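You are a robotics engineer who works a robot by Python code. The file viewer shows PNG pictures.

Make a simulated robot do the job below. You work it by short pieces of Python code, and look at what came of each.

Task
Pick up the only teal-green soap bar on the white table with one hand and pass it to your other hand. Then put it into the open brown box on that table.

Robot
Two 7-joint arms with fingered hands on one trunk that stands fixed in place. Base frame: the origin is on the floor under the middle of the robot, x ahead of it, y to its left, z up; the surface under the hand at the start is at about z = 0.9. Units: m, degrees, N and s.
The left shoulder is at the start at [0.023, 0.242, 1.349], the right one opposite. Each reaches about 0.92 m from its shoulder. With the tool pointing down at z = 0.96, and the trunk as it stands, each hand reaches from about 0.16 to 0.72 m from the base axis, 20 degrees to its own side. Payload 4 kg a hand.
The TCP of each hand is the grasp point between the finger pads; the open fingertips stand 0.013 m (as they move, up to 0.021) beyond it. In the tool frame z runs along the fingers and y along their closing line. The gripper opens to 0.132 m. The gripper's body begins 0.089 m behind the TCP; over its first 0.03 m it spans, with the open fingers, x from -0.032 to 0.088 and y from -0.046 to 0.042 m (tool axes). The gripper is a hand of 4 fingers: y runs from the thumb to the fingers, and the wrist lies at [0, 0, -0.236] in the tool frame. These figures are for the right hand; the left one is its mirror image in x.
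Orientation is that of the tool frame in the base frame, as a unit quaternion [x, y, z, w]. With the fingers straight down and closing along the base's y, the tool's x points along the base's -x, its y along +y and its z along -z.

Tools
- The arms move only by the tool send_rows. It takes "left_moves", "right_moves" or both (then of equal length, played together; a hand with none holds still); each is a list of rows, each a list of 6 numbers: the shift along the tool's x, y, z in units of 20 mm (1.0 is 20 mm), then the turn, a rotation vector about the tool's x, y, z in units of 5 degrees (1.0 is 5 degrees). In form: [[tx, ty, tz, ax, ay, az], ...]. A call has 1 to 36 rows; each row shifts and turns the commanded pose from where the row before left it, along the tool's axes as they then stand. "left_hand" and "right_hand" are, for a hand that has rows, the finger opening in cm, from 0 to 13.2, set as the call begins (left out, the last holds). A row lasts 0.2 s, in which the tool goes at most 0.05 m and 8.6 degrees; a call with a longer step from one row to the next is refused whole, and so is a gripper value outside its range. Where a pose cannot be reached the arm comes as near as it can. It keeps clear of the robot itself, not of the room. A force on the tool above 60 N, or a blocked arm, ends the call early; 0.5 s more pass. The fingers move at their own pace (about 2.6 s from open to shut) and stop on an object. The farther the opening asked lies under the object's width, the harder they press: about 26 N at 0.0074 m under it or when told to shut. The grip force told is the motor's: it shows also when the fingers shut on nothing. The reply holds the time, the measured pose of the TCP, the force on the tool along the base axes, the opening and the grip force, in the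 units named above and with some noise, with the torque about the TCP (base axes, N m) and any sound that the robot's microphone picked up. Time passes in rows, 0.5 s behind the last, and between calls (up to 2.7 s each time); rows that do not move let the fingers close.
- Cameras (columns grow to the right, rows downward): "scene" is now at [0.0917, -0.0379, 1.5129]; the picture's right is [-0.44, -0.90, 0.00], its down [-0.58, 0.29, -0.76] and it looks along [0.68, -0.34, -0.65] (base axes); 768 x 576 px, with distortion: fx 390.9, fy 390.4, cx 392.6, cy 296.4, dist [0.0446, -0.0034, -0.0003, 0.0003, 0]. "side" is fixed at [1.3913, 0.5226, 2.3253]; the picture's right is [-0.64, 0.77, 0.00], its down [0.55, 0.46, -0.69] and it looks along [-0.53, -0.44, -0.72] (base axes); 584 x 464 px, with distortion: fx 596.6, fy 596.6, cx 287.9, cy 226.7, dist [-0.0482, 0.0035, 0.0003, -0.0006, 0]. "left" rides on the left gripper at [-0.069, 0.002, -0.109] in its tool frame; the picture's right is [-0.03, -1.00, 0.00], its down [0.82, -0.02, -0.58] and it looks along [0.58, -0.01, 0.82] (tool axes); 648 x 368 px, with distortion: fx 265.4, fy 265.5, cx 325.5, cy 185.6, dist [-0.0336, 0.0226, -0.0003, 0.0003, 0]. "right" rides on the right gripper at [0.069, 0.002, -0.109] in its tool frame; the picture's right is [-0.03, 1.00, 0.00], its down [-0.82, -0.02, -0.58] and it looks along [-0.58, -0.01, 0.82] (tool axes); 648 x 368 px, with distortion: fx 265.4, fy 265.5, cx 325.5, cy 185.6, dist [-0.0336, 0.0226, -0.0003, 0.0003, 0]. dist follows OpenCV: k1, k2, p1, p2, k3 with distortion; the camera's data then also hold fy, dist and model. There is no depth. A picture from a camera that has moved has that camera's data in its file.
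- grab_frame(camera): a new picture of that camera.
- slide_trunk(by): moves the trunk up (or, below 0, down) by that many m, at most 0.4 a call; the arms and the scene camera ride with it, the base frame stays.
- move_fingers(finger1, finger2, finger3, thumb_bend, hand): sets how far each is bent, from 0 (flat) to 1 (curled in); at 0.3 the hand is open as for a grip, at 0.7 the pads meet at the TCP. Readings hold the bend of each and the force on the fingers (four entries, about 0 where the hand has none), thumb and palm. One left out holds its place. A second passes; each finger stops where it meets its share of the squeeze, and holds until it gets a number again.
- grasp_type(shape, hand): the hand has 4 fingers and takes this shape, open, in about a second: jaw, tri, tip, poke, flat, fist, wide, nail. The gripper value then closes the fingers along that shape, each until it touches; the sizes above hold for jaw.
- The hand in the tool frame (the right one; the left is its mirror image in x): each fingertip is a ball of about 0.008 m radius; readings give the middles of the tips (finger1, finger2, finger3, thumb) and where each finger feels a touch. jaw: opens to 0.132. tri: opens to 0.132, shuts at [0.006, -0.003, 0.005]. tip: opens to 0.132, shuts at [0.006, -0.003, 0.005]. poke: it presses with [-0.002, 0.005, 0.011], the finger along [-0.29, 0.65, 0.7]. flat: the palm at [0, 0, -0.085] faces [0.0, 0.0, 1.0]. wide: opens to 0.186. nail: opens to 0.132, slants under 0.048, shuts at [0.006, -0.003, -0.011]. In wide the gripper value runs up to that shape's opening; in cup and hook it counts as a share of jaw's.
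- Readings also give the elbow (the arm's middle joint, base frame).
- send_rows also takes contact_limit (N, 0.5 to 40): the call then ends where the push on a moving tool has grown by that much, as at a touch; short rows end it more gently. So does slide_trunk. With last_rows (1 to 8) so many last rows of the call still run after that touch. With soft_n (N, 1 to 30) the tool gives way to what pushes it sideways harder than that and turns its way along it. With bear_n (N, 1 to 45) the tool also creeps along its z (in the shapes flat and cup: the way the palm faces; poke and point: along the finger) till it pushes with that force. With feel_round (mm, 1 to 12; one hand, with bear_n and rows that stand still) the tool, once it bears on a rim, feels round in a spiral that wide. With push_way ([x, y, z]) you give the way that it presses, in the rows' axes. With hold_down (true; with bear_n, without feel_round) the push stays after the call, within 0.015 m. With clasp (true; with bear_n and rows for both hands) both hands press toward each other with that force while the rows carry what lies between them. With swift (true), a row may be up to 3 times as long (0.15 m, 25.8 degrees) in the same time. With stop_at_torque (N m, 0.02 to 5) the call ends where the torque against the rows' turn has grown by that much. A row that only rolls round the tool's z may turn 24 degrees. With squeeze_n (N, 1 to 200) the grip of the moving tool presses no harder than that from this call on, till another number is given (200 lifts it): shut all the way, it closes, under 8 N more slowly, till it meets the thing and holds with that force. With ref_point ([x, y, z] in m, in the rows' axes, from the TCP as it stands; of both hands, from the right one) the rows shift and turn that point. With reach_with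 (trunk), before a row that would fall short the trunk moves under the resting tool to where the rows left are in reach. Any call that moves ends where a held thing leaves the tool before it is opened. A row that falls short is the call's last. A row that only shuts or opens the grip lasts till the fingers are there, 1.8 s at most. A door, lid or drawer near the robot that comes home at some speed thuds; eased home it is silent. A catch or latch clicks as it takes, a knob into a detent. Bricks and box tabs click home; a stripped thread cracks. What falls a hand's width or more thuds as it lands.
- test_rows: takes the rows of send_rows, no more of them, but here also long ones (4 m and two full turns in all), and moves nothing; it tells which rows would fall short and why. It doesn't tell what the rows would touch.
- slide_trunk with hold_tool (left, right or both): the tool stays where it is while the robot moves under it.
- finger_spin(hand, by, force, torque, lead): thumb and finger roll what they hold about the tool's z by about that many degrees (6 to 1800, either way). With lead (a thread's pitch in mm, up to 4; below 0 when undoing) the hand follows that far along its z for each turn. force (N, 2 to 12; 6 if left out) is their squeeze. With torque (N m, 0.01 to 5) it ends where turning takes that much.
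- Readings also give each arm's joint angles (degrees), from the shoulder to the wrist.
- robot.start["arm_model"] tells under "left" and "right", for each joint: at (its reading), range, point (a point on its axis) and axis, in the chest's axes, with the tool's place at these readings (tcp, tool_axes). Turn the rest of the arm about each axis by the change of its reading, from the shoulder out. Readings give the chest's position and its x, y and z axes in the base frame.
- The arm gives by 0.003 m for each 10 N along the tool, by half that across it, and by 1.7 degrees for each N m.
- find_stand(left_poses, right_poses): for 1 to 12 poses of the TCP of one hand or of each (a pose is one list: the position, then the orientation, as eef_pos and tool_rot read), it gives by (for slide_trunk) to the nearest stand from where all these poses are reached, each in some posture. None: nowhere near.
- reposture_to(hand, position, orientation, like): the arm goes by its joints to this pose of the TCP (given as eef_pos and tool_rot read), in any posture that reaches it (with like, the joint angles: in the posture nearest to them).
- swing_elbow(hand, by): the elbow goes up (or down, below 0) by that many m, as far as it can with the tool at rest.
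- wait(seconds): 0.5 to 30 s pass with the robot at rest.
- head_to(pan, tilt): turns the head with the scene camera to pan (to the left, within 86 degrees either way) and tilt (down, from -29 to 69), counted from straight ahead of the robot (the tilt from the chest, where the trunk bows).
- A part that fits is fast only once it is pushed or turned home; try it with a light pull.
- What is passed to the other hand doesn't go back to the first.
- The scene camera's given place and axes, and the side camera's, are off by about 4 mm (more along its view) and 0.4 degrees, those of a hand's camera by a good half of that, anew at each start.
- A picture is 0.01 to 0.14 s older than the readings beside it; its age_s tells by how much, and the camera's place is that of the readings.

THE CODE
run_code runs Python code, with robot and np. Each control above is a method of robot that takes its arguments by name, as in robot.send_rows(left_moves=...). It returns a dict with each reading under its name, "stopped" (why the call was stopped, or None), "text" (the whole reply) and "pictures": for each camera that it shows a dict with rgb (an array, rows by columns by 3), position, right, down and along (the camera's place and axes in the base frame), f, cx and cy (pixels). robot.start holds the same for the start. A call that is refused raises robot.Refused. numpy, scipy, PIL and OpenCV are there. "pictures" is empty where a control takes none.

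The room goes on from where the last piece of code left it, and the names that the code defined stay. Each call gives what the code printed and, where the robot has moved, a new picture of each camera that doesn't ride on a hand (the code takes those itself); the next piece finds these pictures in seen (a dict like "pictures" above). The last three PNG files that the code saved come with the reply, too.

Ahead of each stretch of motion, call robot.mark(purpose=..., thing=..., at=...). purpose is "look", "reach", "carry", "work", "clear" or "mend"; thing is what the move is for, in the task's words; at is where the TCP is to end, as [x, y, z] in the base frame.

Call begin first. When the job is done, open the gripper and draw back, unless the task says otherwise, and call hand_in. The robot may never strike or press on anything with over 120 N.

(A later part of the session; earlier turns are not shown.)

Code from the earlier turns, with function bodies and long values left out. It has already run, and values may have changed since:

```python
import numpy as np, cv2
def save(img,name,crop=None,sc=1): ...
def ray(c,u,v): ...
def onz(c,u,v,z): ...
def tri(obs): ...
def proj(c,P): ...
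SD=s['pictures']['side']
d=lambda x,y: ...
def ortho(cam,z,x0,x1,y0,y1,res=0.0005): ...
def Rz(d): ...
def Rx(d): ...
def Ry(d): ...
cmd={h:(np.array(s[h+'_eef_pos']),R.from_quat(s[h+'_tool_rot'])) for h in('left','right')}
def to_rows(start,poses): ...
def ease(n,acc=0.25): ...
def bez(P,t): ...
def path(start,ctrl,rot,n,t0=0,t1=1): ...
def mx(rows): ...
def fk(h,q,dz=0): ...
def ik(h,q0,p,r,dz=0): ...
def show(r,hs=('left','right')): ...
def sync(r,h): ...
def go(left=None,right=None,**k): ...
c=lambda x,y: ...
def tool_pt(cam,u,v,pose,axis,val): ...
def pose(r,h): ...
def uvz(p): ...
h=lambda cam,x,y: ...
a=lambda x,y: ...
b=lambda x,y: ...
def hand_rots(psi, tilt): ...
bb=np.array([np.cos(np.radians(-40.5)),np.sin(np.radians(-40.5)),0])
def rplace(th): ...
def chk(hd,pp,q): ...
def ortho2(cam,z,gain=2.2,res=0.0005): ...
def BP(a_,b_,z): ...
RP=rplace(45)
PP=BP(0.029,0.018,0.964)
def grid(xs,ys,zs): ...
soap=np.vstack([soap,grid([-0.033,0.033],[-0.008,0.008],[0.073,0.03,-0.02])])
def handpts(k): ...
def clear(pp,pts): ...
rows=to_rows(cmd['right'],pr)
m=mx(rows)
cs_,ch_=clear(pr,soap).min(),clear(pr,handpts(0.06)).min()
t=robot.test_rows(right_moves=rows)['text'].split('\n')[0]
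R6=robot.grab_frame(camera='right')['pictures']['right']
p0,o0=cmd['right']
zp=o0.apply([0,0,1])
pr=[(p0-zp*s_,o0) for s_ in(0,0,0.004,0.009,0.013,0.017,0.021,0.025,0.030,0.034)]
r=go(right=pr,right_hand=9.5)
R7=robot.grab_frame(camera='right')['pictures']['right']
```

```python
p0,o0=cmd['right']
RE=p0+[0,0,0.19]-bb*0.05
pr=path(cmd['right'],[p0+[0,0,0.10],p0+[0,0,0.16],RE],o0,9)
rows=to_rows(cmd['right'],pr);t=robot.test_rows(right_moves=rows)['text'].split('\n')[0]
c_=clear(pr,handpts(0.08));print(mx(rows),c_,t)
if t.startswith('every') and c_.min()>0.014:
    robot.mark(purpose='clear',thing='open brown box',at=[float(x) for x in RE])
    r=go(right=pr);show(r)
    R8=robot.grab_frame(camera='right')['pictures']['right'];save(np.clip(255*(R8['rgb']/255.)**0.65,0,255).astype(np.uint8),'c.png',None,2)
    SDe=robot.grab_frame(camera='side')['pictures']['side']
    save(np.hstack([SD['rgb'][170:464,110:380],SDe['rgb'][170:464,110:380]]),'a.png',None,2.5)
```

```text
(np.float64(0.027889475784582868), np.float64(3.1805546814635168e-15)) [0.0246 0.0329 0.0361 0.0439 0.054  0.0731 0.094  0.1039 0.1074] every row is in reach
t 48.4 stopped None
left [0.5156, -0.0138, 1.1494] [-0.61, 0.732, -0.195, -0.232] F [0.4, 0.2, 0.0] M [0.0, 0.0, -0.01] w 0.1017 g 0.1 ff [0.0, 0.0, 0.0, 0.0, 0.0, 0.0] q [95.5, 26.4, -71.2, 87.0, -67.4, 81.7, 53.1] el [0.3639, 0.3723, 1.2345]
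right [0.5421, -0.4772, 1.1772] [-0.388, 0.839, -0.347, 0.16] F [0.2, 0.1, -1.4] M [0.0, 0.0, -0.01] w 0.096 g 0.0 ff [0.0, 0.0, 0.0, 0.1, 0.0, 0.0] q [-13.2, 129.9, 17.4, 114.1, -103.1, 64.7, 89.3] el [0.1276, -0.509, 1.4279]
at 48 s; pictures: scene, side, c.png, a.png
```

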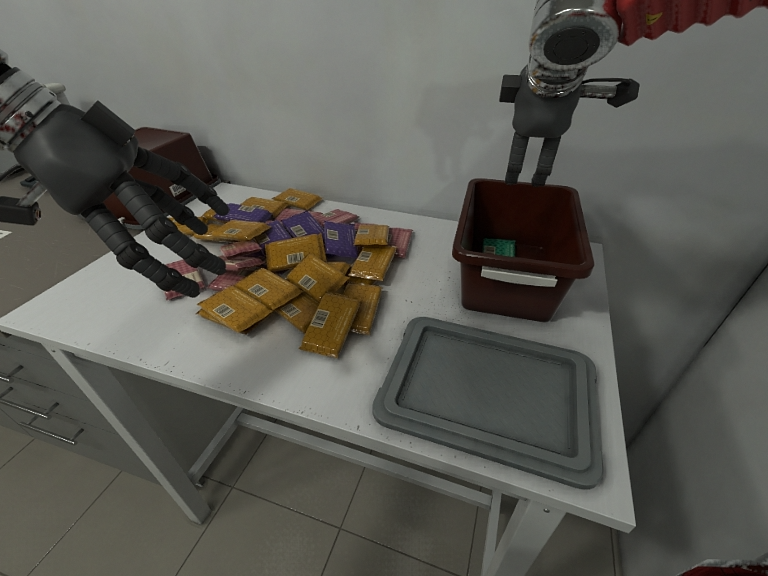

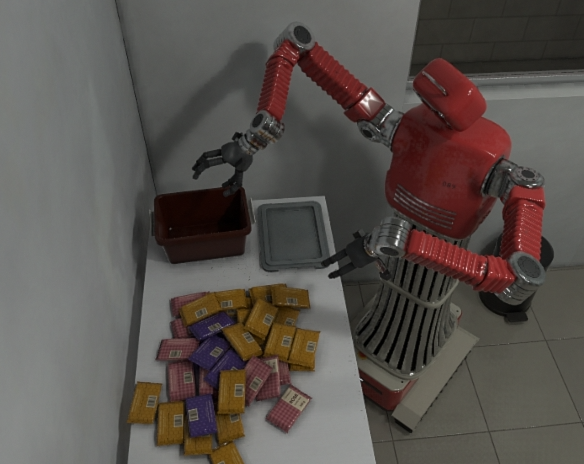

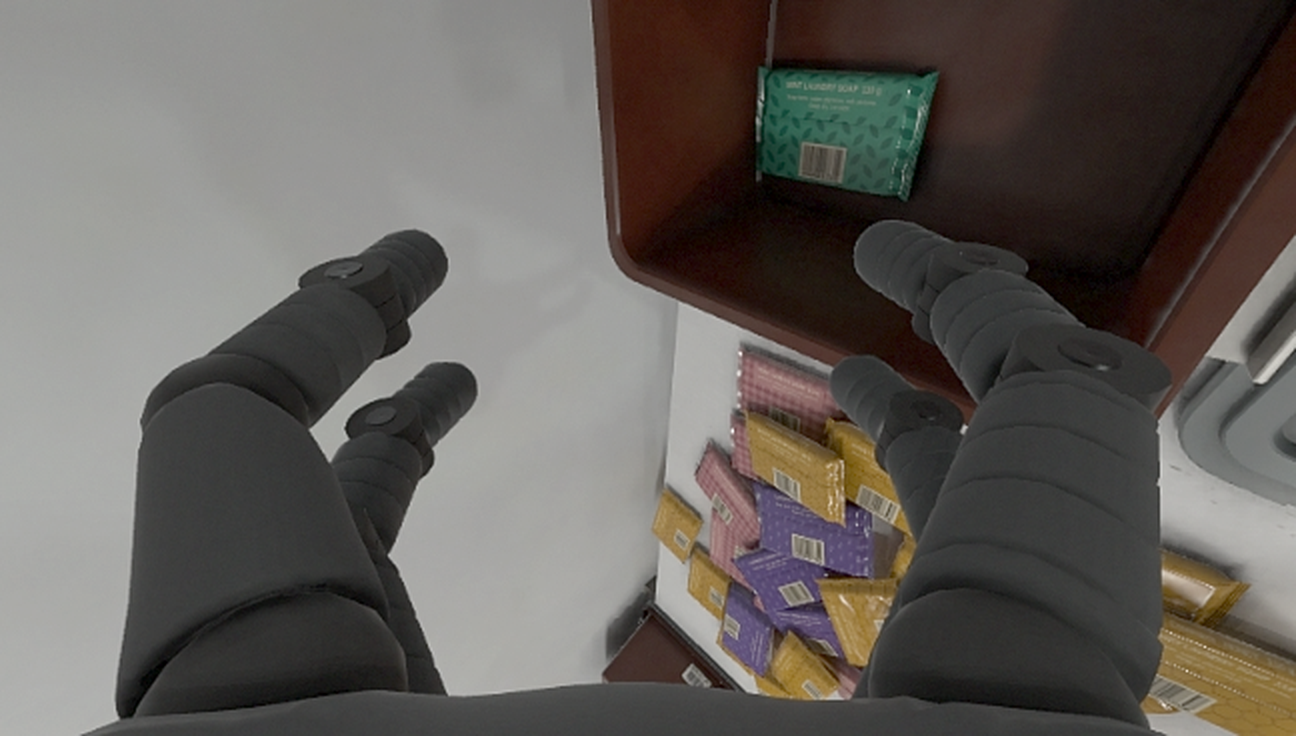

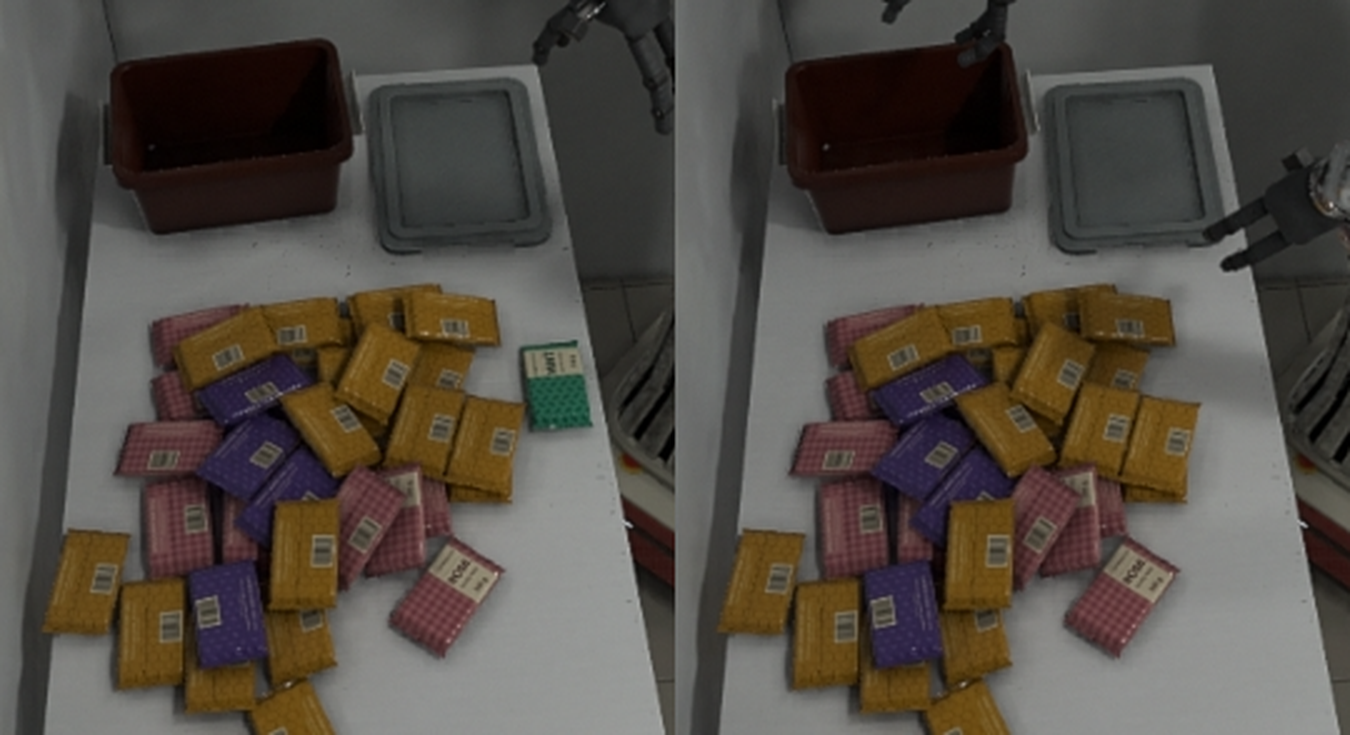

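Request:
hand_in()

```text
Handed in.
```

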